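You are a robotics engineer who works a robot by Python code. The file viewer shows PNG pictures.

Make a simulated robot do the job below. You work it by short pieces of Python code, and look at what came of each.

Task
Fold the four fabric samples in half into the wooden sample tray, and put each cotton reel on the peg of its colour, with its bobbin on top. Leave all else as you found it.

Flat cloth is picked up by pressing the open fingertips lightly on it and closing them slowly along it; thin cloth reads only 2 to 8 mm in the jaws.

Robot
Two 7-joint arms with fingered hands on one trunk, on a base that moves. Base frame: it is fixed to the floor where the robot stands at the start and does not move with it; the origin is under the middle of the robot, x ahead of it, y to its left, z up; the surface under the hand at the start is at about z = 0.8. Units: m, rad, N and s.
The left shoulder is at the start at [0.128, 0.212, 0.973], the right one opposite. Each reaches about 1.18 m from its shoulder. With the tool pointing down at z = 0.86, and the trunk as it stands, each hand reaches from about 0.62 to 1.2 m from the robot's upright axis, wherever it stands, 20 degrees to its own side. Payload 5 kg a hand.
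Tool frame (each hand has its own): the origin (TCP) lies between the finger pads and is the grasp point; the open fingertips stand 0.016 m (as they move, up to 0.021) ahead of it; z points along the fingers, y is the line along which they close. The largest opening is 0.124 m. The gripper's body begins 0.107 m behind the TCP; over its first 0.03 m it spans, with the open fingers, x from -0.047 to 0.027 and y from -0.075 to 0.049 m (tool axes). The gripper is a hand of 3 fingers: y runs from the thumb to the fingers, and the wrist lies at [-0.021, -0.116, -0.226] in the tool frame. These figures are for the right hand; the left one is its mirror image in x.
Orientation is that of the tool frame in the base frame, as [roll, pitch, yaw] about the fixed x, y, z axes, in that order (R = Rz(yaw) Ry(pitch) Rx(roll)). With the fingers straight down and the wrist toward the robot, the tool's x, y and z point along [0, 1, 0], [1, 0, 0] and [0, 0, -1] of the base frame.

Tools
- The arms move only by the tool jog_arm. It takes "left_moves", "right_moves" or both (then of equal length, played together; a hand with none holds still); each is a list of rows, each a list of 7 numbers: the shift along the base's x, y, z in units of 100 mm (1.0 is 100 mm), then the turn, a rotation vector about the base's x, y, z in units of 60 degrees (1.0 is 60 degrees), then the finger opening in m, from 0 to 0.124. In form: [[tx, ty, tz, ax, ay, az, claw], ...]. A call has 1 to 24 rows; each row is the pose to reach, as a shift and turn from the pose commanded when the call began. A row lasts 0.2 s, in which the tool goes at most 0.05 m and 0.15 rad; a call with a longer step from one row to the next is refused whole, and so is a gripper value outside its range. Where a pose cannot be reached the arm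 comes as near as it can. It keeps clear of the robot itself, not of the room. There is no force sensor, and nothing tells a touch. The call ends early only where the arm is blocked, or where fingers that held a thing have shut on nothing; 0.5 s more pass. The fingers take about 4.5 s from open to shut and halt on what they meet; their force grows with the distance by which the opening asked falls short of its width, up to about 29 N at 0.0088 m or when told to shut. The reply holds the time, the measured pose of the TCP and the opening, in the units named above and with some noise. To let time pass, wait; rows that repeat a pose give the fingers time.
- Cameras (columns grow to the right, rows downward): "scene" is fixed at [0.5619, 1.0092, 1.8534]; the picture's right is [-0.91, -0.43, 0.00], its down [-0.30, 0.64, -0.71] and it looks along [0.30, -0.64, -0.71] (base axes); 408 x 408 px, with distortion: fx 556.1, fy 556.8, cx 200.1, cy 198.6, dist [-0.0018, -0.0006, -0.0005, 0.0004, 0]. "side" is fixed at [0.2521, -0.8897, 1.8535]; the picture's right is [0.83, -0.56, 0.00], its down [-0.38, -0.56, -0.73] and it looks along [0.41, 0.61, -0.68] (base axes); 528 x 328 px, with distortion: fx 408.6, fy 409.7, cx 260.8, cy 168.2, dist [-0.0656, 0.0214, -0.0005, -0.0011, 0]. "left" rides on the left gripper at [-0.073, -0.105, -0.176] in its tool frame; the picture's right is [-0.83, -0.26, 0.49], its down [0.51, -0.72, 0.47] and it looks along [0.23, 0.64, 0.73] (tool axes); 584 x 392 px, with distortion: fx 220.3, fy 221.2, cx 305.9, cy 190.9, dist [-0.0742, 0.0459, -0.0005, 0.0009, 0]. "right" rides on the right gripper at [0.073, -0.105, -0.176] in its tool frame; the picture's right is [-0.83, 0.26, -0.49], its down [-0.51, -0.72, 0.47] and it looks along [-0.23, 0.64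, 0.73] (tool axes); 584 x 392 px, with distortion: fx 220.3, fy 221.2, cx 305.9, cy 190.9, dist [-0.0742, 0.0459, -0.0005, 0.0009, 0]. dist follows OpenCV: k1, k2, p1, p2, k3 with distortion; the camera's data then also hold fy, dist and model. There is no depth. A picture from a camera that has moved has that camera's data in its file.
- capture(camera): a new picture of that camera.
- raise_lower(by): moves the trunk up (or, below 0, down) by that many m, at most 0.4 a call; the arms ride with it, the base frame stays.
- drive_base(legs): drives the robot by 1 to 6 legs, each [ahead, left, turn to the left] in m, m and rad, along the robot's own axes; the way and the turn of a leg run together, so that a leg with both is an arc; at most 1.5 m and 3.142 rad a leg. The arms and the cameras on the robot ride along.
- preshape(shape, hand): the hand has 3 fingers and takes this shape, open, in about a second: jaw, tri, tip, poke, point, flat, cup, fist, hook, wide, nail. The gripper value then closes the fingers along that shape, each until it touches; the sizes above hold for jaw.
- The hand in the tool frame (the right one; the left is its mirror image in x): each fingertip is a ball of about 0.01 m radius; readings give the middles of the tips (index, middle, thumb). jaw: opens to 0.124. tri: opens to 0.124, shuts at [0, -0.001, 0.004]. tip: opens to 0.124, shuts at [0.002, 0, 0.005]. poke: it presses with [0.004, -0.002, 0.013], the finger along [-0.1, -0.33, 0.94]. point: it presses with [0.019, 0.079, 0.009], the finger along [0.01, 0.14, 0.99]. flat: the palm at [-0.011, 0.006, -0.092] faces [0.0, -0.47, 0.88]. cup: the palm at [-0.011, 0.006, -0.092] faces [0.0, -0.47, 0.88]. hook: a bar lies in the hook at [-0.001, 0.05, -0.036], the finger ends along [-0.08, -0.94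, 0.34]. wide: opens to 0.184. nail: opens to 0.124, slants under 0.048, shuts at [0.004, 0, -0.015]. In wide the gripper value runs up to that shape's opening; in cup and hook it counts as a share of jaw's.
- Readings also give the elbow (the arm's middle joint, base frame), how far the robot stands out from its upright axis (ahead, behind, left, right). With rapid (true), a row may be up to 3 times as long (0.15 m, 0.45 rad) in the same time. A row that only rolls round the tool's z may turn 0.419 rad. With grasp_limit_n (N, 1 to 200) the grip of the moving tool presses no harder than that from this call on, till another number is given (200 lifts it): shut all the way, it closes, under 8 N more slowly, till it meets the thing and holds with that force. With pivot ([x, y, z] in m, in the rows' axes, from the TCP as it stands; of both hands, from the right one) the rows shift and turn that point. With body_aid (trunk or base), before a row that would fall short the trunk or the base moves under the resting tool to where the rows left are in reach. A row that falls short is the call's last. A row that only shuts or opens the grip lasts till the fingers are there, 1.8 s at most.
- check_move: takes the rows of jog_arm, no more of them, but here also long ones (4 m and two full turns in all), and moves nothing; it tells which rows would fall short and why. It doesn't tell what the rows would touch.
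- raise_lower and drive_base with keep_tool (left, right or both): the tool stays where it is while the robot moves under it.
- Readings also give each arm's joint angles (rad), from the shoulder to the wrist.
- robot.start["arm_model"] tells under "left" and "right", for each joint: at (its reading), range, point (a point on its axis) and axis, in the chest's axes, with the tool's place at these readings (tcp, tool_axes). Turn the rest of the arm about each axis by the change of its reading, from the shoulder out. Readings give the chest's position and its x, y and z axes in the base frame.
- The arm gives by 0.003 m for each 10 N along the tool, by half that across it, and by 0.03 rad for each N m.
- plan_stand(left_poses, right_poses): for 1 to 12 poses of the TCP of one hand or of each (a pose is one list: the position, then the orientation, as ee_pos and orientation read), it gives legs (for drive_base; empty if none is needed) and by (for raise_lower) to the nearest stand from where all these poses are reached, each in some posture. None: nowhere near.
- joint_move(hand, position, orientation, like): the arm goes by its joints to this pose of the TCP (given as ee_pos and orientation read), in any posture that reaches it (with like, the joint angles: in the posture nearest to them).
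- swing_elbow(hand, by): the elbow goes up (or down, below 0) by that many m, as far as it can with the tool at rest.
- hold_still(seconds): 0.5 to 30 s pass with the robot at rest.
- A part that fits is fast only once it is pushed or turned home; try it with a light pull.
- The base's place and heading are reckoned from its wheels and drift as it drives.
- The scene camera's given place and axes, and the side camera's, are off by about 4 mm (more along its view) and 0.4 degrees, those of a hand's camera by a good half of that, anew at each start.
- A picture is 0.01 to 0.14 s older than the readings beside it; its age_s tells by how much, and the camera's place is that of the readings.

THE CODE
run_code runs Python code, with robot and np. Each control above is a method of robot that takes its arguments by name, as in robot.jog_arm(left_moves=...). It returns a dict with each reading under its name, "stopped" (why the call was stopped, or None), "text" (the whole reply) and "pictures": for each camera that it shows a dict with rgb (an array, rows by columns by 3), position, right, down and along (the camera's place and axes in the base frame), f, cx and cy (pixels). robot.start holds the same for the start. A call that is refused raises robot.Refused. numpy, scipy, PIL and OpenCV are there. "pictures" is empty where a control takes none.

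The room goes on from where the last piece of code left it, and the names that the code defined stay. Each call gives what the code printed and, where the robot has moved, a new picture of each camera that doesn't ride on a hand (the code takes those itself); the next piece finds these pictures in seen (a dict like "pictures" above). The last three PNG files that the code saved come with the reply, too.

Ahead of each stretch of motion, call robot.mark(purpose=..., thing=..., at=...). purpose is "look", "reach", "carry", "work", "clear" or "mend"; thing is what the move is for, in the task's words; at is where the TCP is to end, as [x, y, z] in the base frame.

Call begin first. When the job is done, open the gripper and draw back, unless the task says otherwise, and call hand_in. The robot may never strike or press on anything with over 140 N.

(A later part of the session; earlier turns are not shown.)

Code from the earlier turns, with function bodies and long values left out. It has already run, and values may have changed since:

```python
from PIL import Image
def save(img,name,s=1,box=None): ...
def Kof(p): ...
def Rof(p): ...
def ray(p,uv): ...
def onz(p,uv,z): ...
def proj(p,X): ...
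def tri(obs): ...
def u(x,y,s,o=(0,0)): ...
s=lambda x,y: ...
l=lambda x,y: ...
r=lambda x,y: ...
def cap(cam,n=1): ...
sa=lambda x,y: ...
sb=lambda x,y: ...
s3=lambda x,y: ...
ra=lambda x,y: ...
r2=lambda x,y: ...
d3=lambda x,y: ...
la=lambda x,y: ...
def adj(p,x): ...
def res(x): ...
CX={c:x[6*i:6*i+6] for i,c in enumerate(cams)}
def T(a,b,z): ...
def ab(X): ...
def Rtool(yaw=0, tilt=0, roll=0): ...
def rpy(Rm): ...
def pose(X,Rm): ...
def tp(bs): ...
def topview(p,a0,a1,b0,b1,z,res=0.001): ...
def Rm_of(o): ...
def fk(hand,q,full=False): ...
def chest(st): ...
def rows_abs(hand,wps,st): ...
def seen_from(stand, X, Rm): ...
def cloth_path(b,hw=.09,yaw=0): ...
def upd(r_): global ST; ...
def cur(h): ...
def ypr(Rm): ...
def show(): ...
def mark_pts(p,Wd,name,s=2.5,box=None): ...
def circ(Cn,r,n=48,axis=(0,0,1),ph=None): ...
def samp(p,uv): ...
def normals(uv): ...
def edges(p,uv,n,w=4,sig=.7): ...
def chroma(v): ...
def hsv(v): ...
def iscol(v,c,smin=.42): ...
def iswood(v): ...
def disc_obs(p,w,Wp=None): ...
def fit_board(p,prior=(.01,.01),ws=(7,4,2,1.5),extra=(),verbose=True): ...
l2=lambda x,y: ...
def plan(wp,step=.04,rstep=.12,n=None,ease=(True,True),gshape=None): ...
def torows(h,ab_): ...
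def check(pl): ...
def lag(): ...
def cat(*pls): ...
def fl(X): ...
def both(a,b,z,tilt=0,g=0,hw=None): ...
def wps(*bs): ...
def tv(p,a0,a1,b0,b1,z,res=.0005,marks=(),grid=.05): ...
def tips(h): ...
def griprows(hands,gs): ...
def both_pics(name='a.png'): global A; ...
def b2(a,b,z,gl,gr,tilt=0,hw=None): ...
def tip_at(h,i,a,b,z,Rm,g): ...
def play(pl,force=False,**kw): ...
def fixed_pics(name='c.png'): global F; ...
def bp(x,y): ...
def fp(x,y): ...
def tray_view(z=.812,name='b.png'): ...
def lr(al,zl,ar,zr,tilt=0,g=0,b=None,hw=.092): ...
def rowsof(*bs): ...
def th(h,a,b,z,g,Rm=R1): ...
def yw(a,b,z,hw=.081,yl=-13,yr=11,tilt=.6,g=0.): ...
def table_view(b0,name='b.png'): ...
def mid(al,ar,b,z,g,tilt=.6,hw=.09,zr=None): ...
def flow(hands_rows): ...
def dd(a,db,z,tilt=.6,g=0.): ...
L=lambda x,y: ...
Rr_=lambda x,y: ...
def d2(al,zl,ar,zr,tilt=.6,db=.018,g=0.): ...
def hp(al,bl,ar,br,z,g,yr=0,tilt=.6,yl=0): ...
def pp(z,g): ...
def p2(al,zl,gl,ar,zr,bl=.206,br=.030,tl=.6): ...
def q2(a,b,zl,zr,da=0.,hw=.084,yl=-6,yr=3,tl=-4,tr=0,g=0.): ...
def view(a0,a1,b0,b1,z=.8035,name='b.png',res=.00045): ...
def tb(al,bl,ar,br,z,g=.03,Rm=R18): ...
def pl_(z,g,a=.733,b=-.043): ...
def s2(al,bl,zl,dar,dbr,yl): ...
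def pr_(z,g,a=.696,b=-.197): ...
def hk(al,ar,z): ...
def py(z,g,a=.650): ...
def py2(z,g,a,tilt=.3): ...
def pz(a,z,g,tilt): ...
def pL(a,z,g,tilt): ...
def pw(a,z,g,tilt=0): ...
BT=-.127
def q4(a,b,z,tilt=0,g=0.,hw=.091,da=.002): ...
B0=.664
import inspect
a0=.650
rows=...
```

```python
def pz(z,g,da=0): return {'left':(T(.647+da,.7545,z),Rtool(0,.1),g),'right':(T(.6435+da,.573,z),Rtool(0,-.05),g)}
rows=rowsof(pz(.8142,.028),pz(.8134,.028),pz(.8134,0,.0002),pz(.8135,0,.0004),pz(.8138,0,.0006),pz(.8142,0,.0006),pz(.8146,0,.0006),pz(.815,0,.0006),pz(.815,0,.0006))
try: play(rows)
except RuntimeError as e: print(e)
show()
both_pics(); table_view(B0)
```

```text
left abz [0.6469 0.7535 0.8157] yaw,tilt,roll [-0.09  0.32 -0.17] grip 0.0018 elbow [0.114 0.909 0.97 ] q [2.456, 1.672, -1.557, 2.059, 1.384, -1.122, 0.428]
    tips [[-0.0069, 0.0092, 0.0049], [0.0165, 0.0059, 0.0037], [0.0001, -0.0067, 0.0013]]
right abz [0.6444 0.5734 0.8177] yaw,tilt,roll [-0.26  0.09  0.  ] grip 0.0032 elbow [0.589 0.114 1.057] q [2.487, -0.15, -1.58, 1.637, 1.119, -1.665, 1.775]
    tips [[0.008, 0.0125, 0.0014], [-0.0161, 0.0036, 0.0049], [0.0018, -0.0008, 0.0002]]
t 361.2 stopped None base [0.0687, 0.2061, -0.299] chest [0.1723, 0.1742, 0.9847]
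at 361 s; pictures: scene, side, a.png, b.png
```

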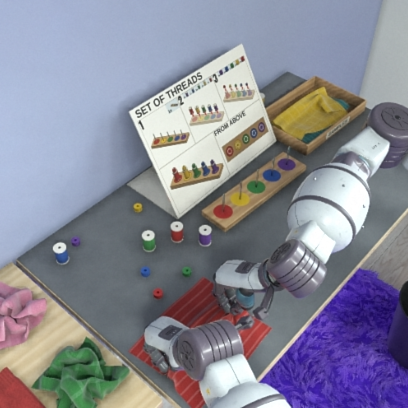

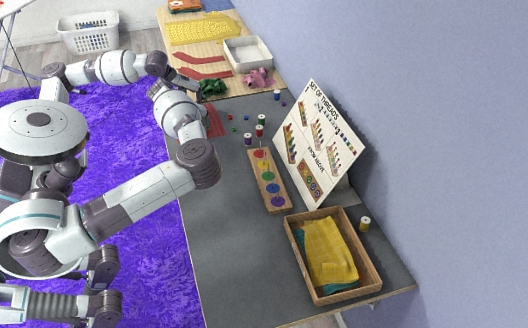

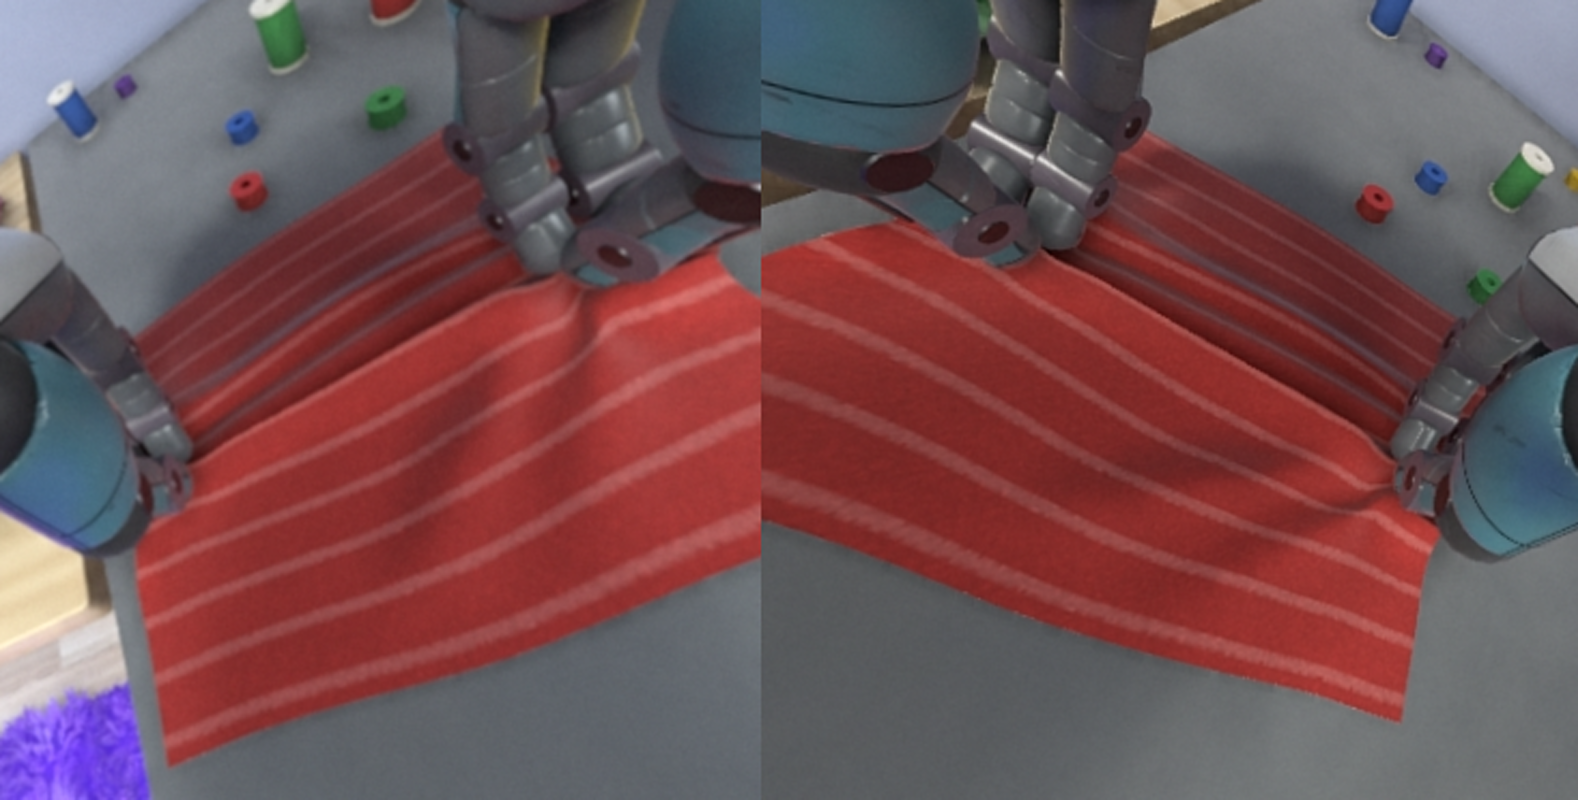

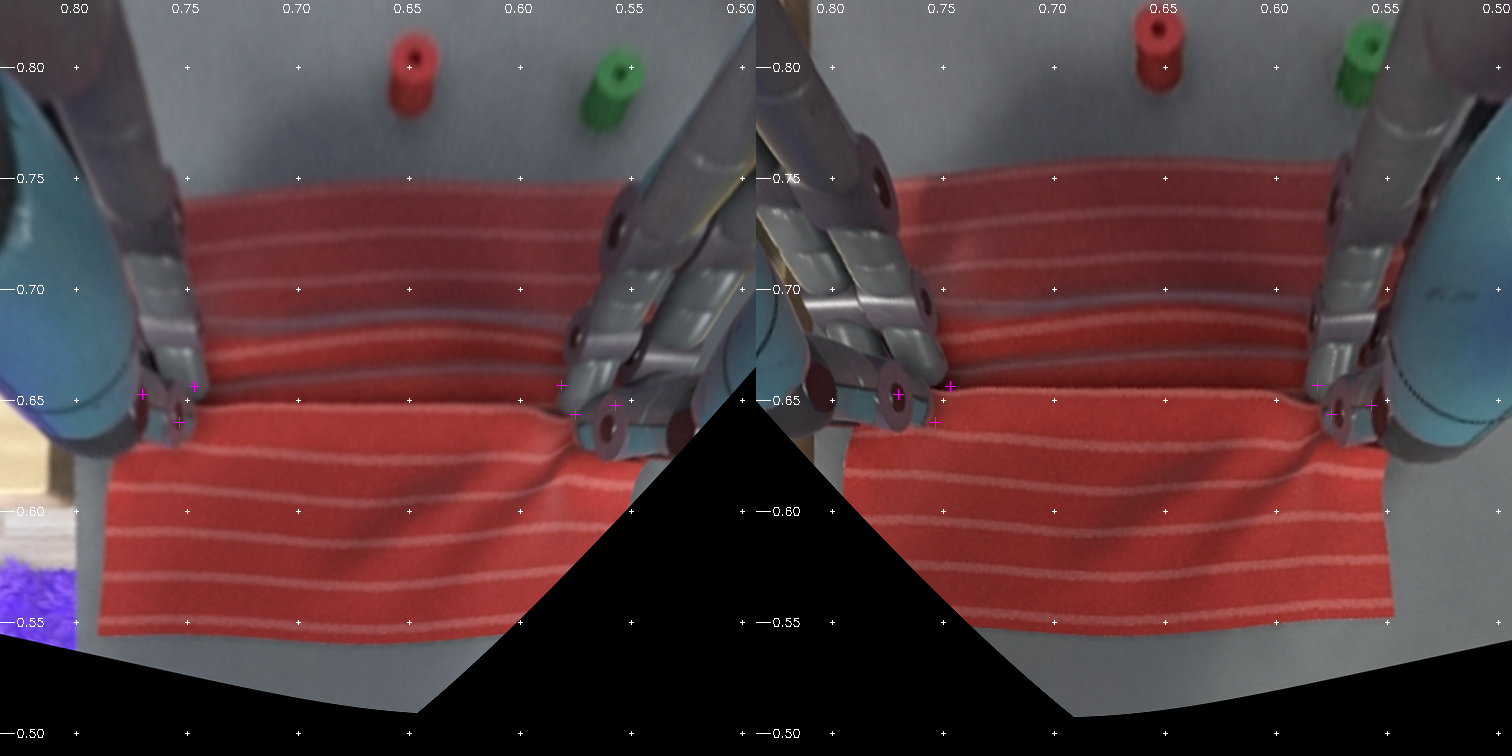

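```python
robot.mark(purpose="carry",thing="red fabric sample",at=T(.953,BT,.865).tolist())
rows=rowsof(pz(.820,0,.0006),pz(.830,0,.0006),pz(.843,0,.0006),pz(.852,0,.0006),pz(.855,0,.0006))
try: play(rows)
except RuntimeError as e: print(e)
show()
both_pics(); table_view(B0)
```

```text
left abz [0.6478 0.7543 0.853 ] yaw,tilt,roll [-0.21  0.21 -0.17] grip 0.0018 elbow [0.121 0.909 0.972] q [2.478, 1.655, -1.489, 2.042, 1.428, -1.203, 0.412]
    tips [[-0.0069, 0.0092, 0.0049], [0.016, 0.0047, 0.0037], [0.0001, -0.0067, 0.0013]]
right abz [0.6442 0.5738 0.8537] yaw,tilt,roll [-0.32 -0.09 -0.17] grip 0.0028 elbow [0.586 0.114 1.077] q [2.531, -0.148, -1.538, 1.623, 1.162, -1.689, 1.747]
    tips [[0.008, 0.0125, 0.0014], [-0.0168, 0.0022, 0.0044], [0.0011, -0.0003, 0.0003]]
t 362.6 stopped None base [0.0687, 0.2061, -0.299] chest [0.1736, 0.1746, 0.9834]
at 363 s; pictures: scene, side, a.png, b.png
```

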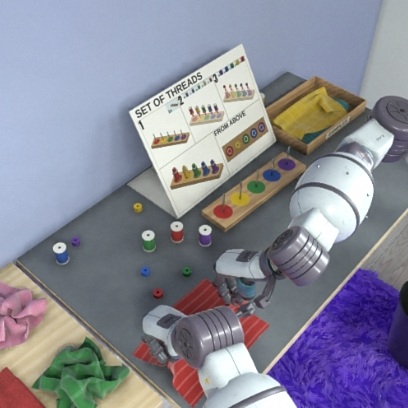

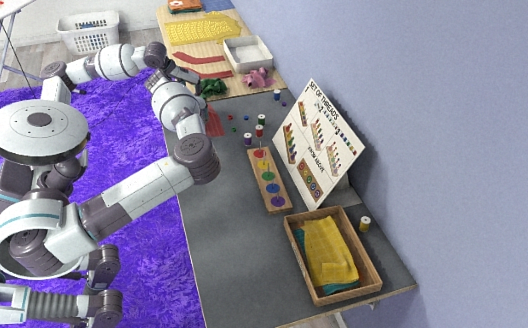

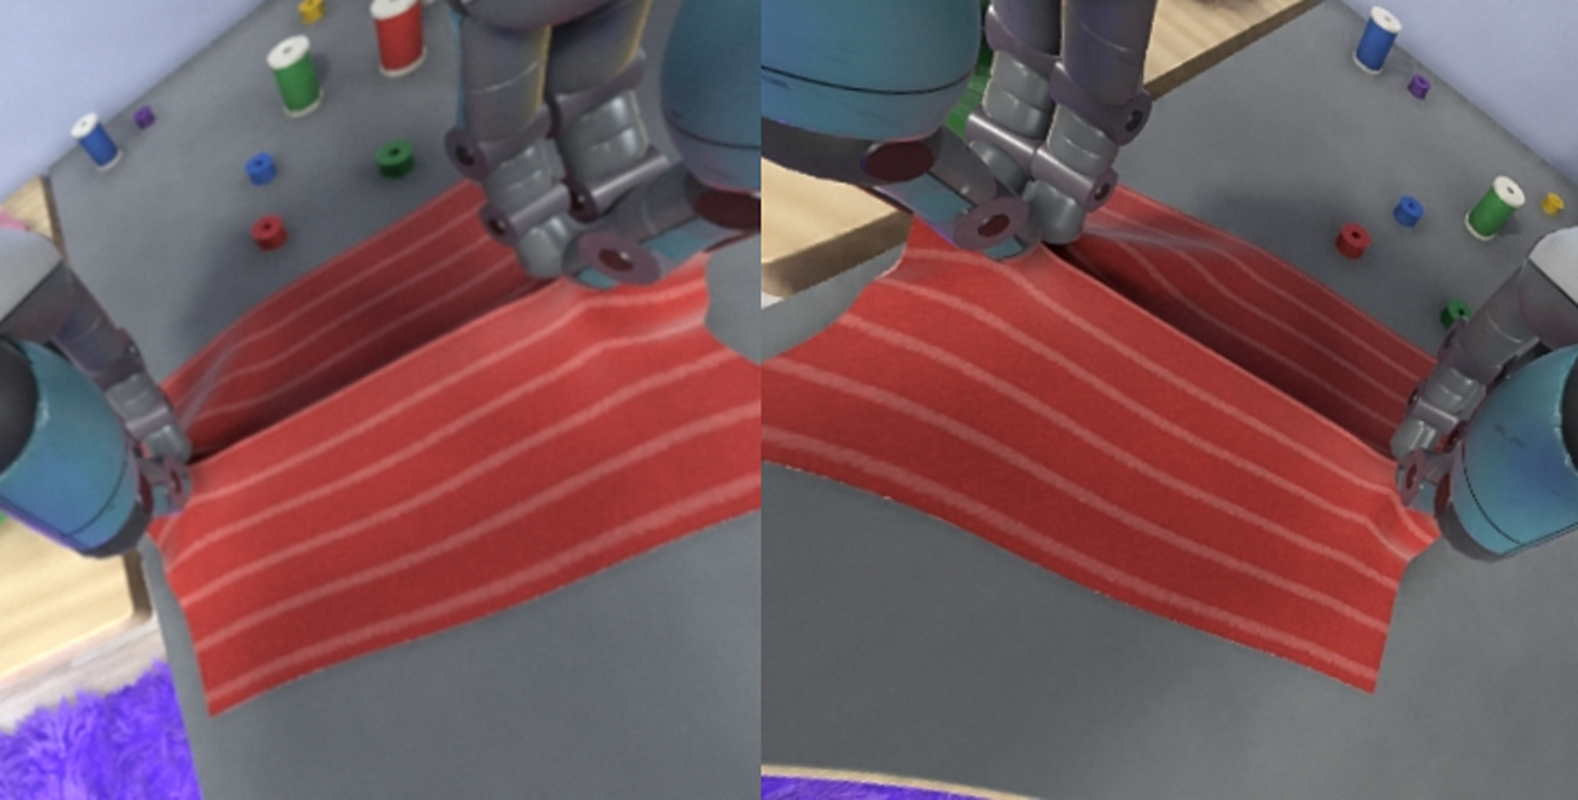

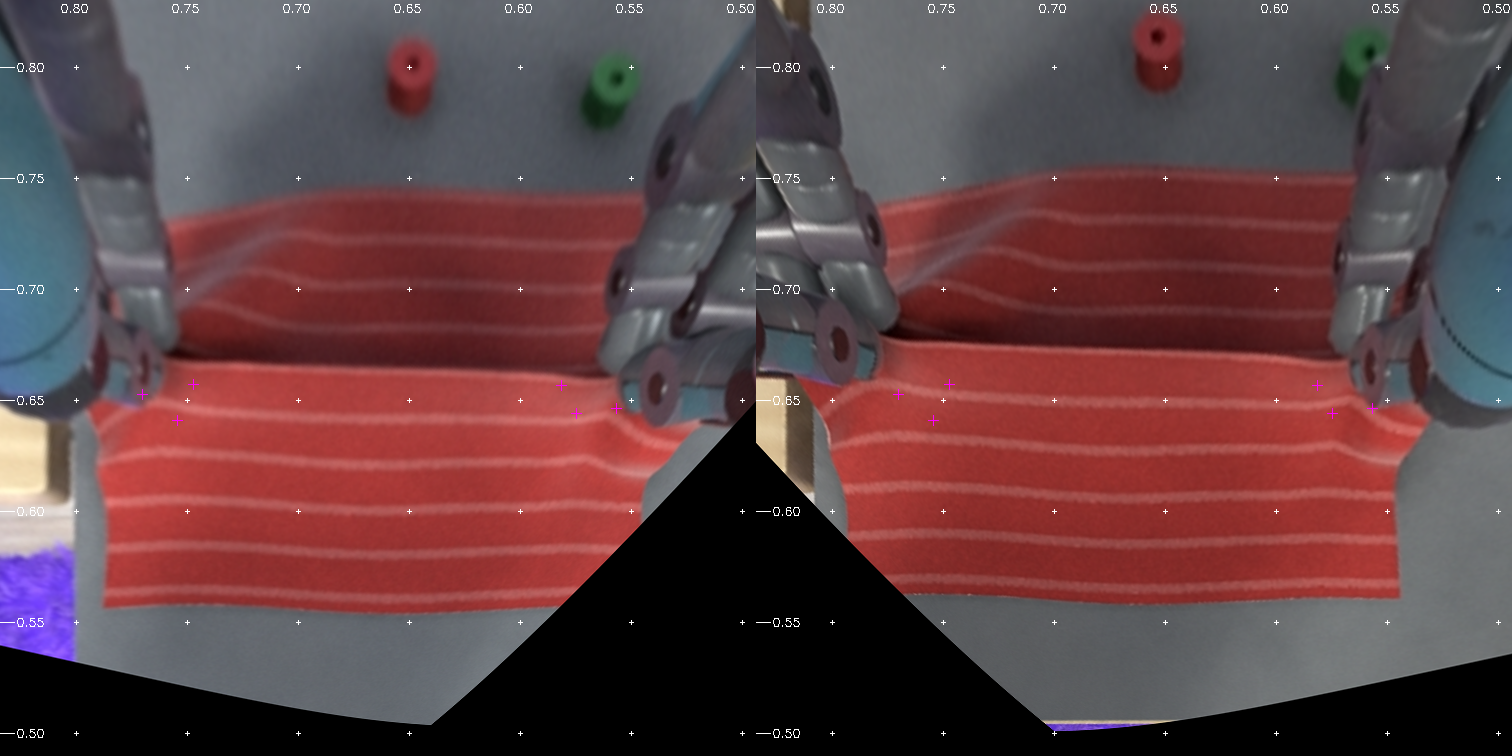

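```python
k=dict(hw=.0907,da=.0035)
pl=plan(wps(q4(.648,.660,.915,**k),q4(.655,.60,.962,**k),q4(.685,.30,.968,**k),q4(.715,0.0,.962,**k),q4(.745,BT+.02,.952,**k),q4(.77,BT+.005,.942,**k)),step=.04)
print(len(pl['left']))
try: play(pl)
except RuntimeError as e: print(e)
show()
both_pics(); tray_view(.83); fixed_pics()
```

```text
24
left abz [ 0.7717 -0.0311  0.94  ] yaw,tilt,roll [-0.09  0.02  0.11] grip 0.0014 elbow [0.585 0.425 1.12 ] q [2.618, 0.061, -1.522, 1.531, 1.239, -1.581, 1.454]
    tips [[-0.0069, 0.0092, 0.0049], [0.016, 0.0047, 0.0037], [0.0001, -0.0067, 0.0013]]
right abz [ 0.7686 -0.2121  0.94  ] yaw,tilt,roll [-0.26 -0.32 -0.29] grip 0.0032 elbow [ 0.298 -0.442  1.007] q [2.471, 1.281, -1.342, 1.861, 1.37, -1.398, 0.588]
    tips [[0.009, 0.0146, 0.003], [-0.0156, -0.0042, -0.0001], [0.0023, 0.0005, -0.0013]]
t 367.8 stopped None base [0.0687, 0.2061, -0.299] chest [0.1735, 0.1746, 0.9835]
at 368 s; pictures: scene, side, a.png, b.png, c.png
```

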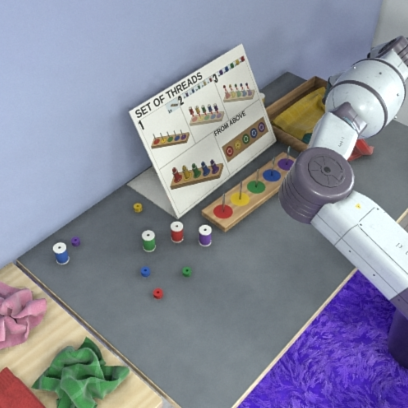

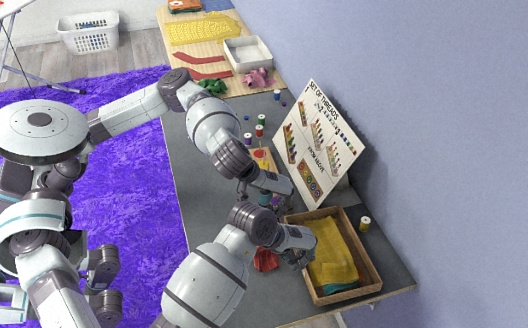

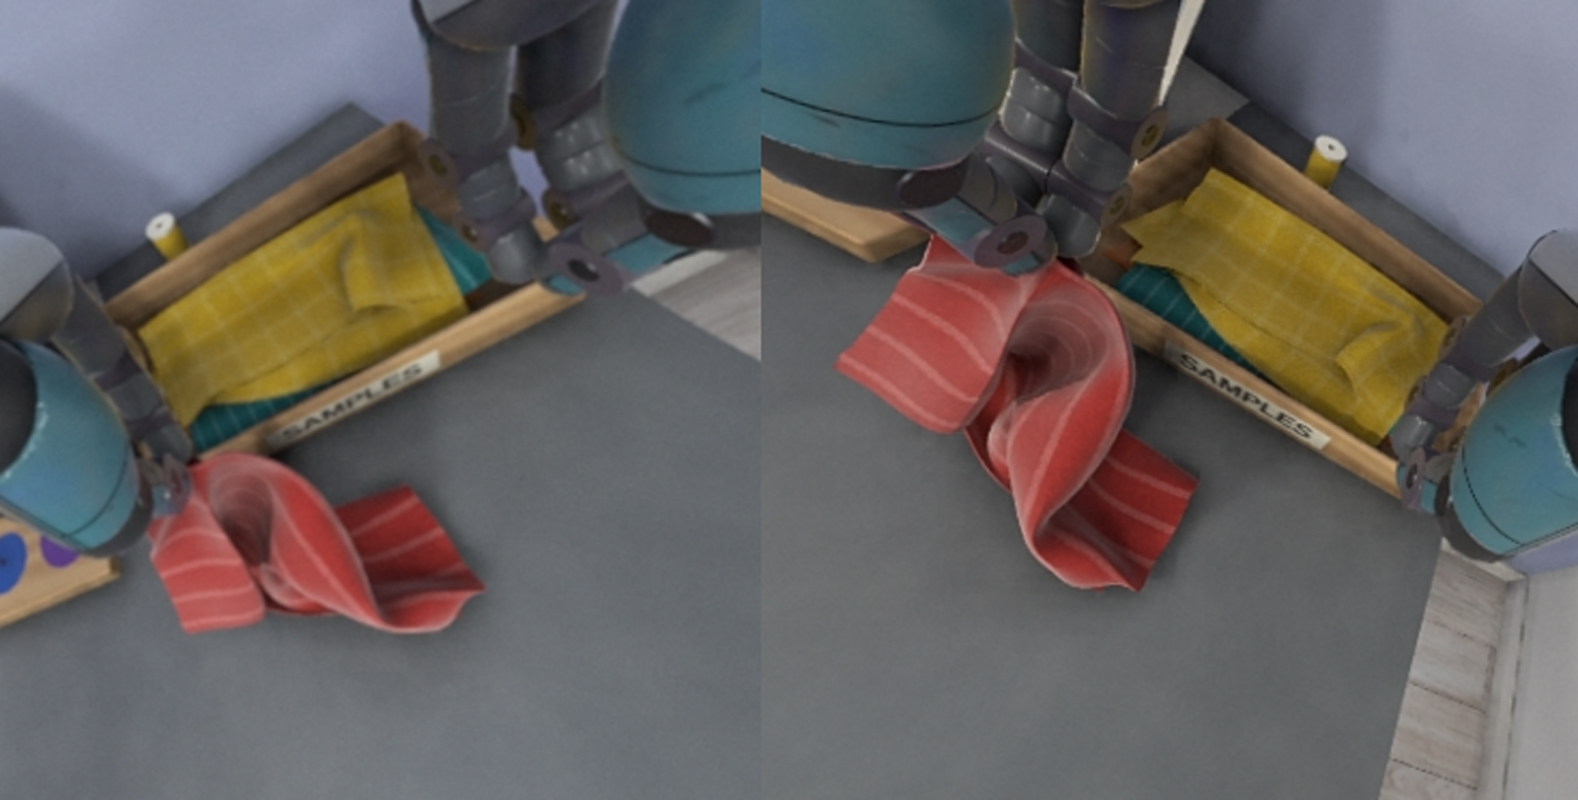

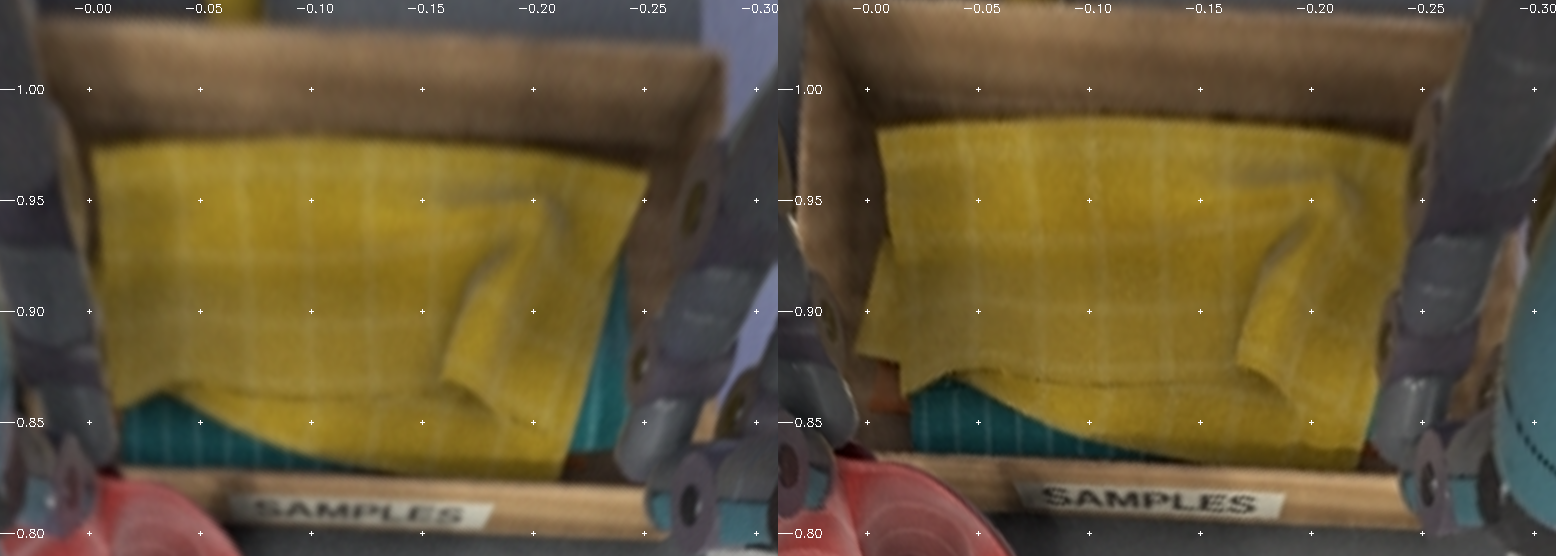

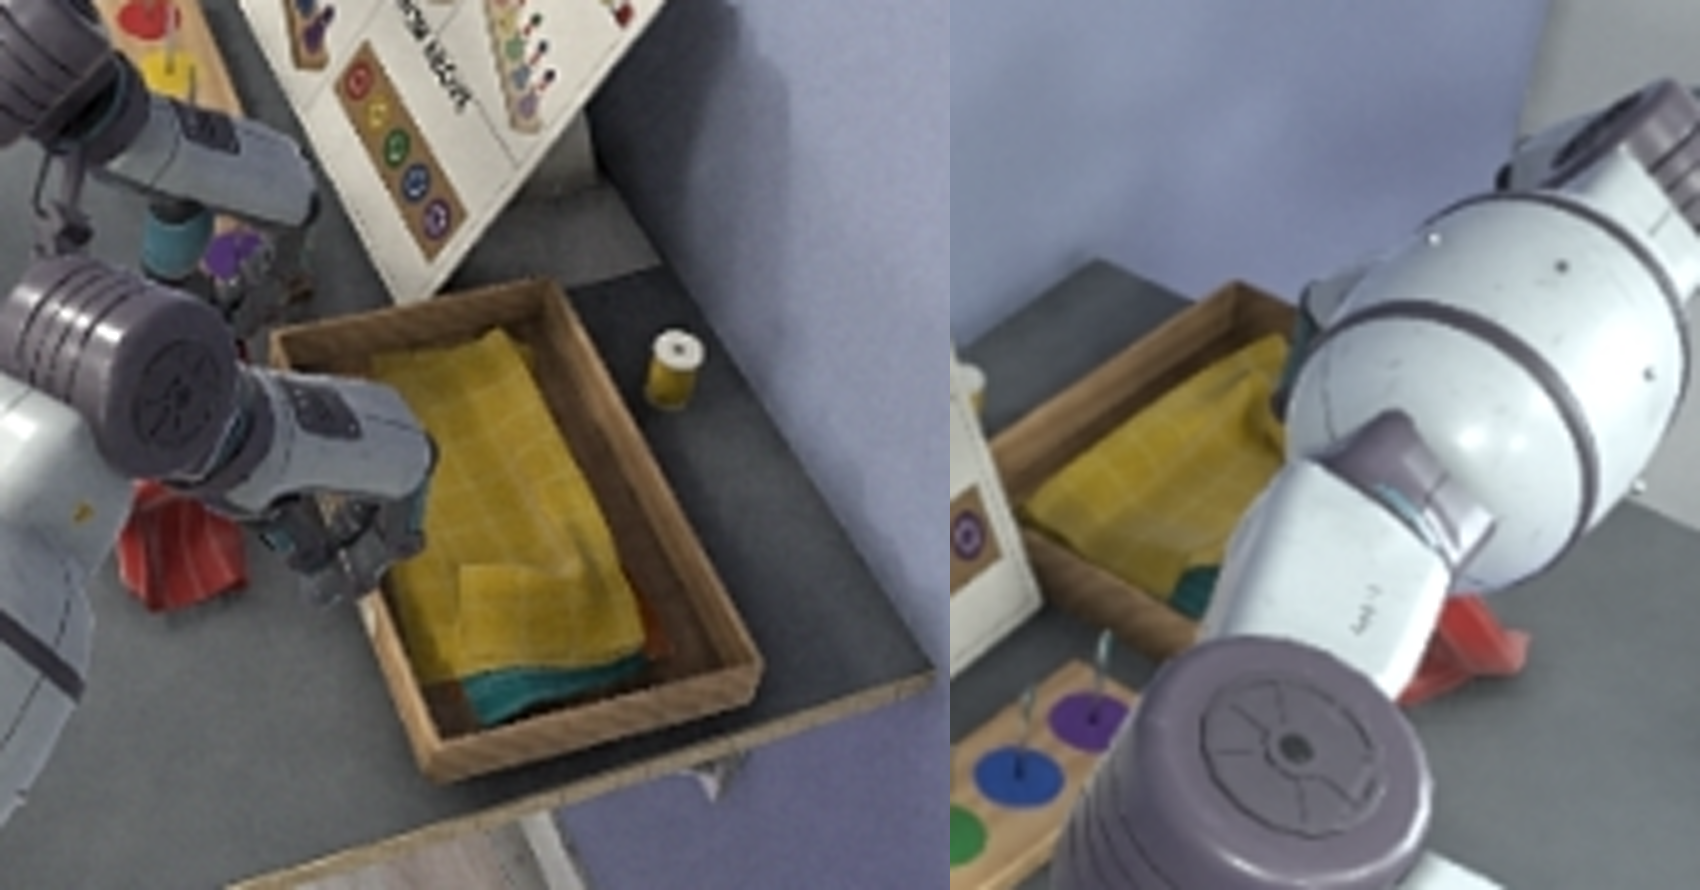

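```python
A={c:cap(c) for c in('left','right')}
save(A['left']['rgb'],'a.png',8,(285,215,475,330))
save(A['right']['rgb'],'b.png',6,(25,115,225,305))
mk=tips('left')+tips('right')
Image.fromarray(np.hstack([tv(A[c],.62,.86,-.24,.06,.806,res=.0004,marks=mk) for c in('left','right')])).save('c.png')
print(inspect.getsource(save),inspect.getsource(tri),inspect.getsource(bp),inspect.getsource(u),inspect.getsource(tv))
```

```text
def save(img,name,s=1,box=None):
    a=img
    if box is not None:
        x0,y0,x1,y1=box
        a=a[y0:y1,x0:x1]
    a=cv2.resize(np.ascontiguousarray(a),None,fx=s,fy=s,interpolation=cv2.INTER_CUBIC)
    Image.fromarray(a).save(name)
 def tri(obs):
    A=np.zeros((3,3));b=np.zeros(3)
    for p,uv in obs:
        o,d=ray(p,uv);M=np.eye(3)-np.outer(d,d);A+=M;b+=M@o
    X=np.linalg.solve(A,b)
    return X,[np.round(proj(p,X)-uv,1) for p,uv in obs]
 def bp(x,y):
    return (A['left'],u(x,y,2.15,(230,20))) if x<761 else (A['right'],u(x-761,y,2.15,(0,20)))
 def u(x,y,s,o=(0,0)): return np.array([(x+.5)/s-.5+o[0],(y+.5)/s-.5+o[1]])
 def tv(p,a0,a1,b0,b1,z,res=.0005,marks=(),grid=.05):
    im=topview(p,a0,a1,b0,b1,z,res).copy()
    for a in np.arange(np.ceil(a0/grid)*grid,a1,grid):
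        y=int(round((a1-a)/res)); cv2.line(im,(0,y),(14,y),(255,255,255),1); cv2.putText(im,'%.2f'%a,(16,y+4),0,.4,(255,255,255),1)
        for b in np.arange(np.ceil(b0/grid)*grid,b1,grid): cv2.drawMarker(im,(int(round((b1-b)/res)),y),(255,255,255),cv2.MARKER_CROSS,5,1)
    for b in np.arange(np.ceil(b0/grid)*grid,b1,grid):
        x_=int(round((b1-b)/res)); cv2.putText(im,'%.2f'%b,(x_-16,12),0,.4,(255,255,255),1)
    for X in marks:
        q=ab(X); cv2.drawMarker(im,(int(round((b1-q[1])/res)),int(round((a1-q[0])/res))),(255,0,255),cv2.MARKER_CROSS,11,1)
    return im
at 368 s; pictures: a.png, b.png, c.png
```

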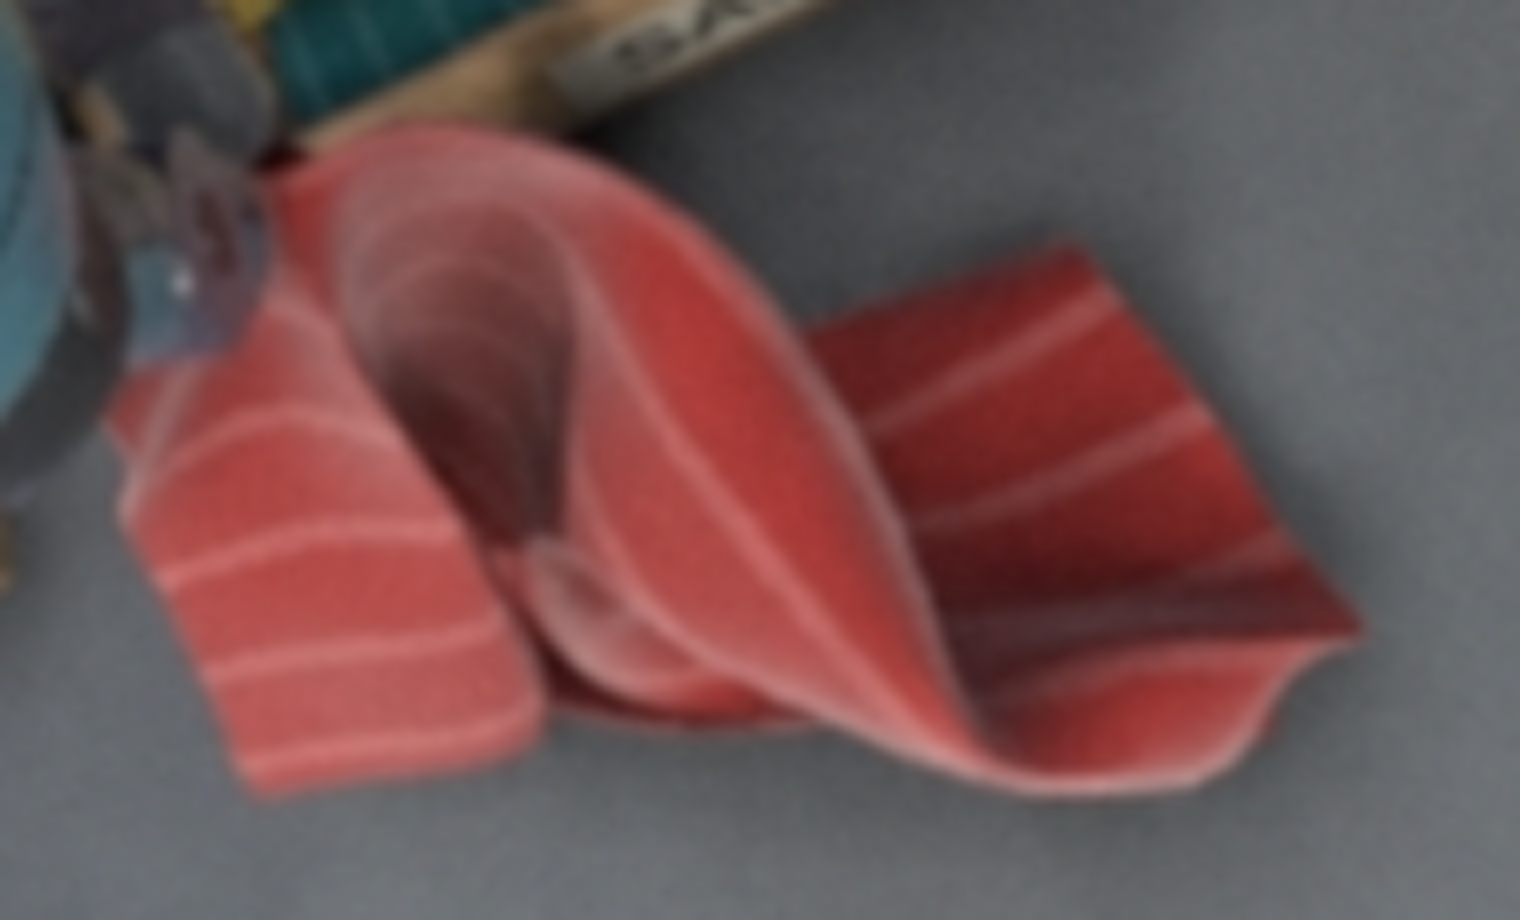

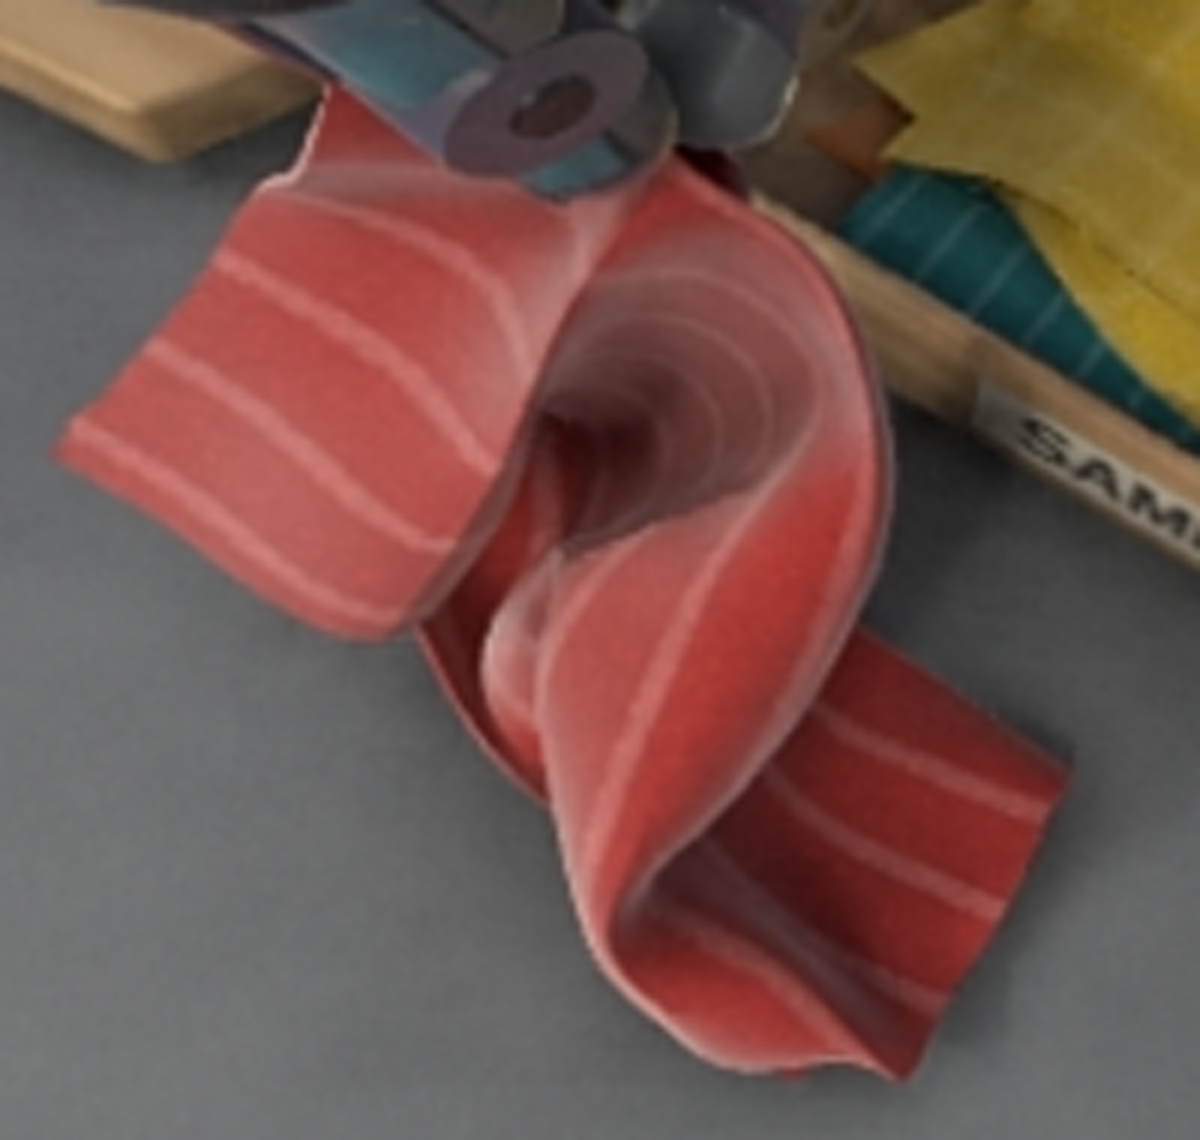

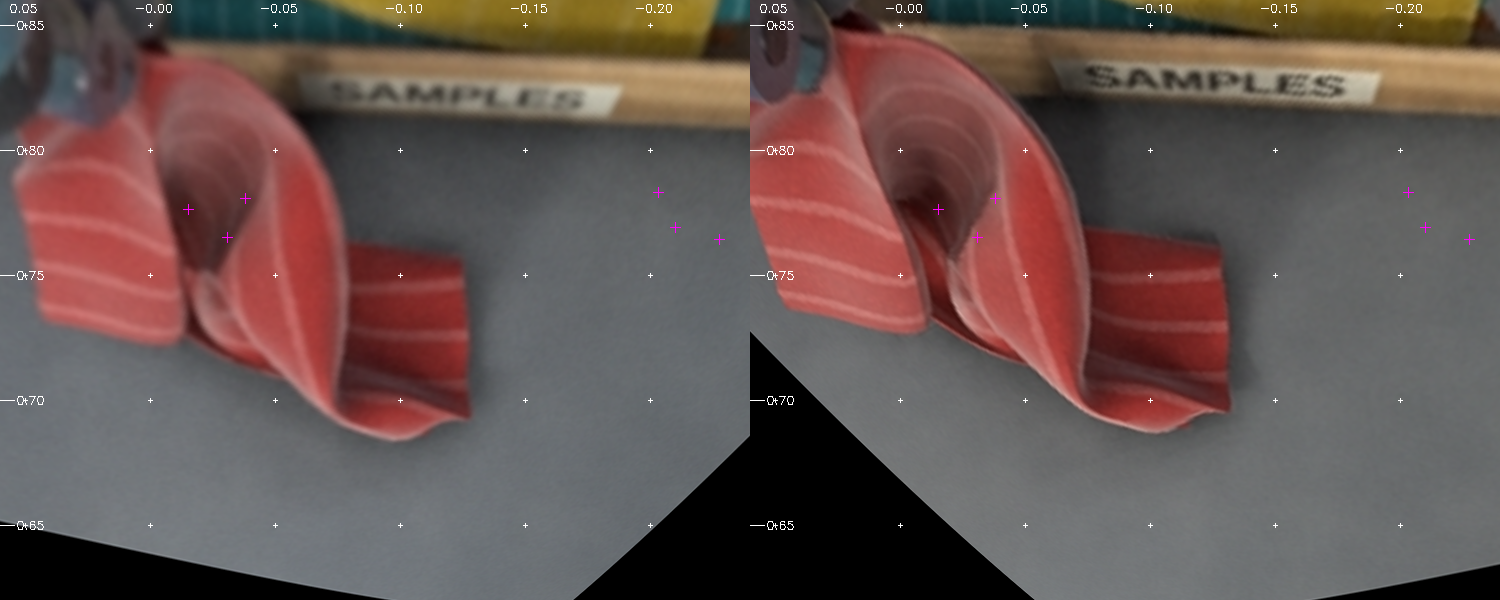

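```python
F={c:adj(cap(c),CX[c]) for c in('side','scene')}
save(F['side']['rgb'],'a.png',22,(240,232,295,282))
save(F['scene']['rgb'],'b.png',22,(335,125,390,172))
for nm,l,r in [('farfold',(1080,245),(1070,765)),('s1',(1110,290),(1052,808)),('s2',(1200,415),(1003,910)),('s3',(1285,545),(942,1003)),('tip',(1360,635),(902,1078)),('crestend',(1205,785),(750,1072)),('nearleft',(255,795),(57,455))]:
    X,e=tri([(A['left'],u(*l,8,(285,215))),(A['right'],u(*r,6,(25,115)))])
    print(nm,ab(X).round(3),e,(proj(F['side'],X)-(240,232))*22)
```

```text
farfold [ 0.761 -0.126  0.8  ] [array([-0.9, -2.5]), array([-1.9,  2. ])] [875.5642 763.2843]
s1 [ 0.757 -0.127  0.78 ] [array([-0.8, -1.9]), array([-1.4,  1.6])] [849.1379 861.4281]
s2 [ 0.737 -0.129  0.761] [array([-0.8, -1.8]), array([-1.2,  1.5])] [712.3847 986.8877]
s3 [ 0.714 -0.129  0.766] [array([-0.9, -1.9]), array([-1.3,  1.6])] [ 548.9214 1004.4658]
tip [ 0.698 -0.13   0.771] [array([-0.8, -1.6]), array([-1.1,  1.4])] [ 440.9089 1024.0306]
crestend [ 0.692 -0.098  0.712] [array([-0.9, -2.4]), array([-1.9,  2. ])] [ 337.9087 1067.9983]
nearleft [0.729 0.03  0.831] [array([-0.4, -1.8]), array([-3.1,  1.6])] [ 328.9887 -178.3921]
at 368 s; pictures: a.png, b.png
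```

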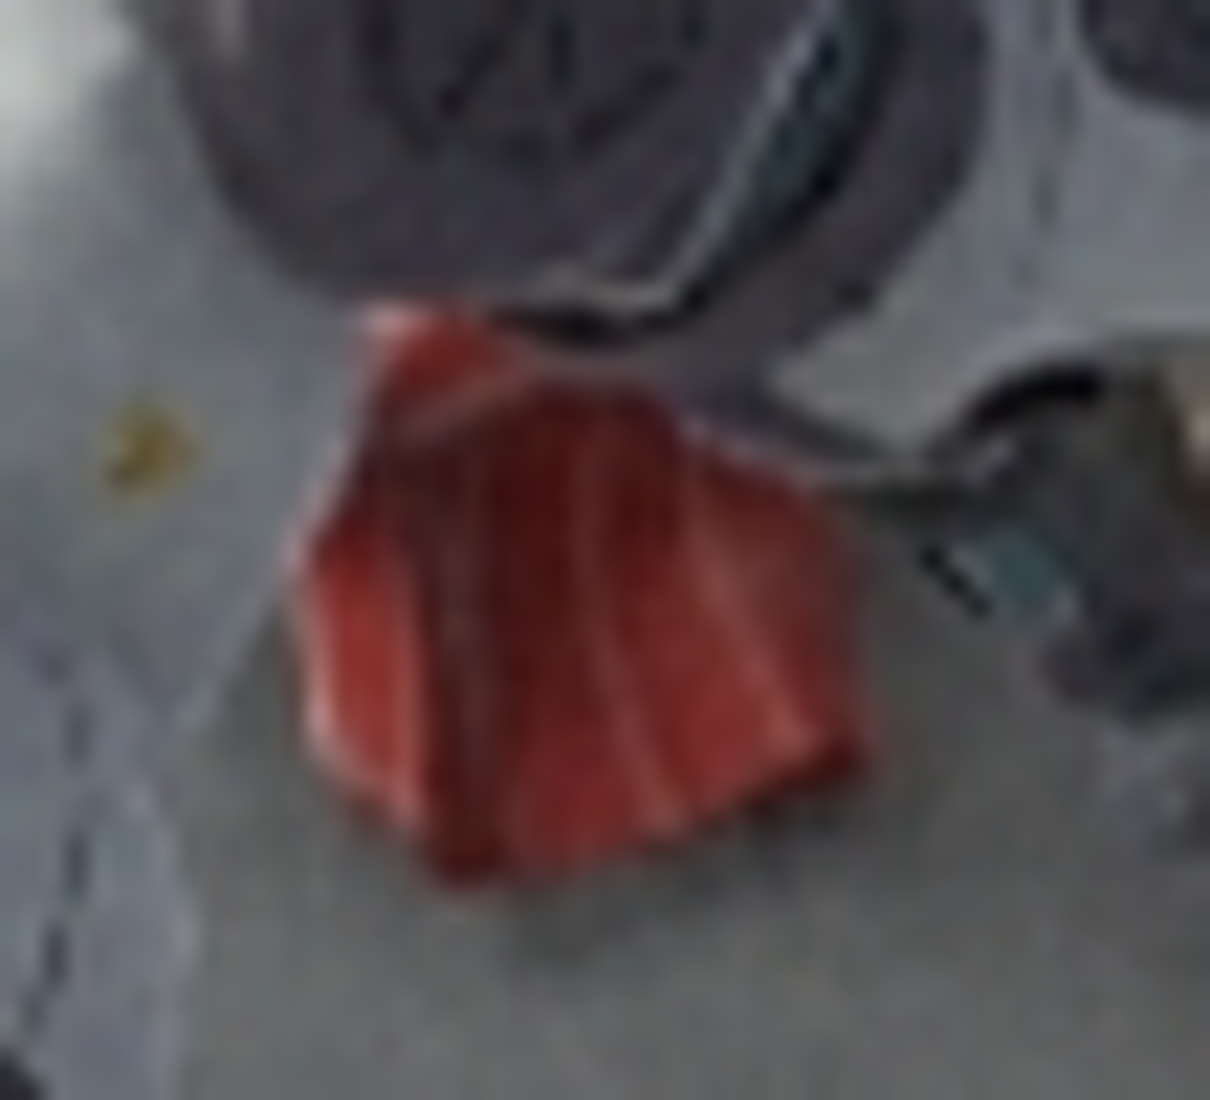

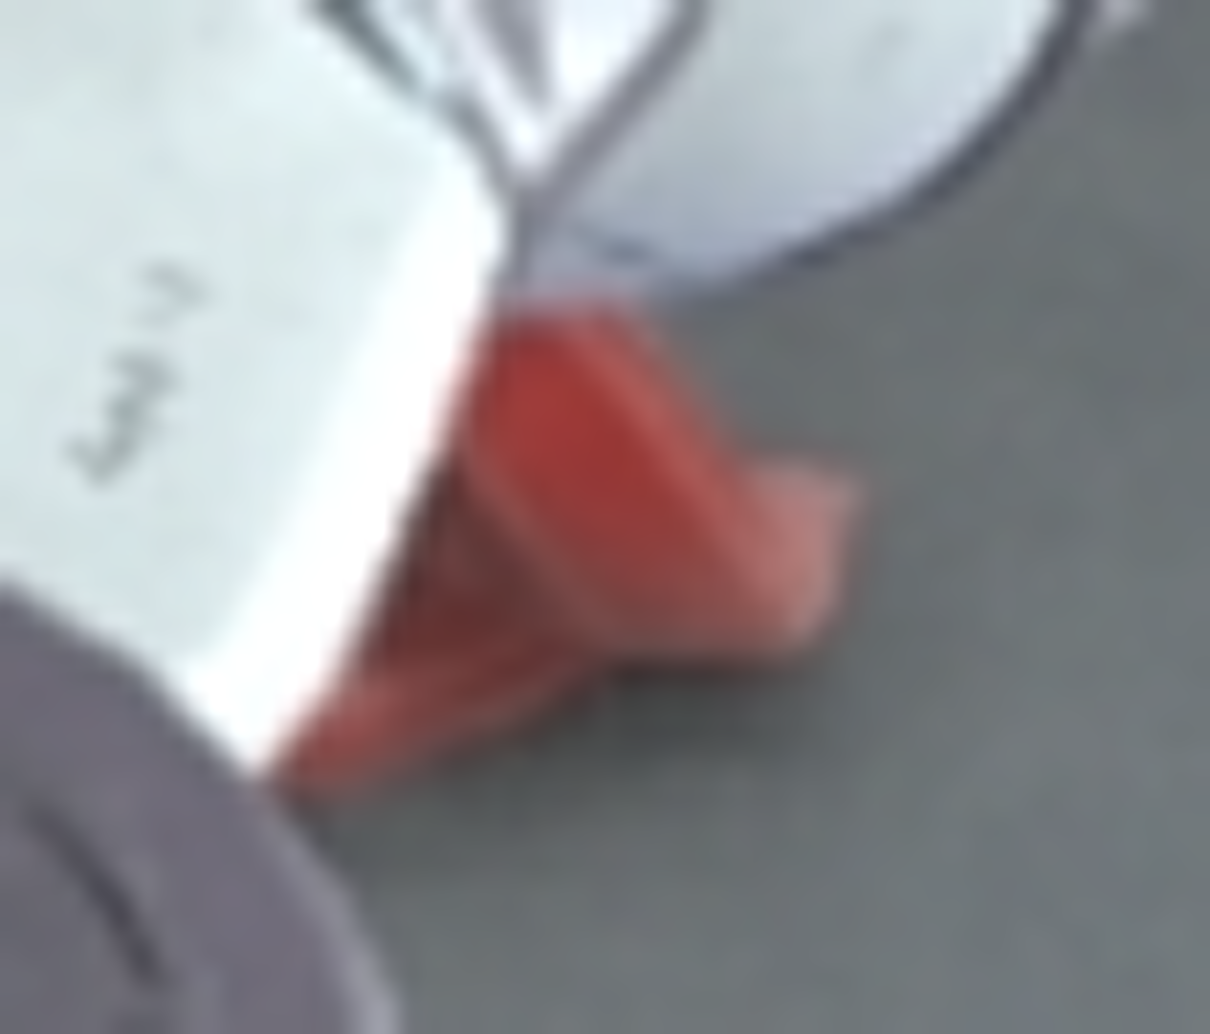

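```python
for nm,s,r in [('farfold',(865,765),(1070,765)),('s1',(800,755),(1052,808)),('s2',(665,820),(1003,910)),('s3',(525,865),(942,1003)),('tip',(450,890),(902,1078)),('s4',(410,810),(840,1050)),('crestend',(315,745),(750,1072)),('knee',(305,560),(600,940))]:
    X,e=tri([(F['side'],u(*s,22,(240,232))),(A['right'],u(*r,6,(25,115)))])
    print(nm,ab(X).round(3),e,((proj(F['scene'],X)-(335,125))*22).round())
```

```text
farfold [ 0.76  -0.127  0.807] [array([ 0.7, -0.4]), array([-0.9,  1.9])] [408. 312.]
s1 [ 0.749 -0.129  0.816] [array([ 0.4, -0.2]), array([-0.5,  1.1])] [500. 293.]
s2 [ 0.728 -0.131  0.811] [array([ 0.2, -0.1]), array([-0.4,  0.6])] [635. 377.]
s3 [ 0.709 -0.13   0.808] [array([ 0.3, -0.1]), array([-0.5,  0.8])] [754. 463.]
tip [ 0.696 -0.131  0.809] [array([-0.2,  0. ]), array([ 0.5, -0.6])] [844. 497.]
s4 [ 0.695 -0.119  0.81 ] [array([ 0.1, -0. ]), array([-0.2,  0.3])] [805. 534.]
crestend [ 0.686 -0.108  0.815] [array([ 0.4, -0. ]), array([-0.9,  1. ])] [834. 579.]
knee [ 0.696 -0.072  0.805] [array([ 0.7, -0.1]), array([-1.9,  1.8])] [608. 737.]
at 368 s; pictures: none, as the robot has not moved
```

```python
robot.mark(purpose="mend",thing="red fabric sample",at=T(.692,-.07,.825).tolist())
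R0=Rtool(0,0)
pl=plan({'left':[(T(.735,.02,.937),R0,0),(T(.695,.092,.922),R0,0)],'right':[(T(.735,-.18,.915),R0,.02),(T(.70,-.125,.88),R0,.036)]},step=.02)
print(len(pl['left']))
try: play(pl)
except RuntimeError as e: print(e)
show()
both_pics()
mk=tips('left')+tips('right')
Image.fromarray(np.hstack([tv(A[c],.58,.84,-.17,.15,.812,res=.0004,marks=mk) for c in('left','right')])).save('b.png')
fixed_pics()
```

```text
10
left abz [0.6944 0.0925 0.9193] yaw,tilt,roll [-0.09  0.09  0.  ] grip 0.0014 elbow [0.568 0.556 1.116] q [2.613, 0.339, -1.511, 1.95, 1.255, -1.634, 1.588]
    tips [[-0.0069, 0.0092, 0.0049], [0.016, 0.0047, 0.0037], [0.0001, -0.0067, 0.0013]]
right abz [ 0.7006 -0.1246  0.879 ] yaw,tilt,roll [ 0.08 -0.21 -0.17] grip 0.0347 elbow [ 0.281 -0.448  0.997] q [2.423, 1.321, -1.388, 2.157, 1.281, -1.377, 0.853]
    tips [[0.0087, 0.0274, 0.0049], [-0.0159, 0.0285, 0.0049], [-0.0011, -0.0276, 0.0046]]
t 370.6 stopped None base [0.0686, 0.2061, -0.299] chest [0.1731, 0.1743, 0.9855]
at 371 s; pictures: scene, side, a.png, b.png, c.png
```

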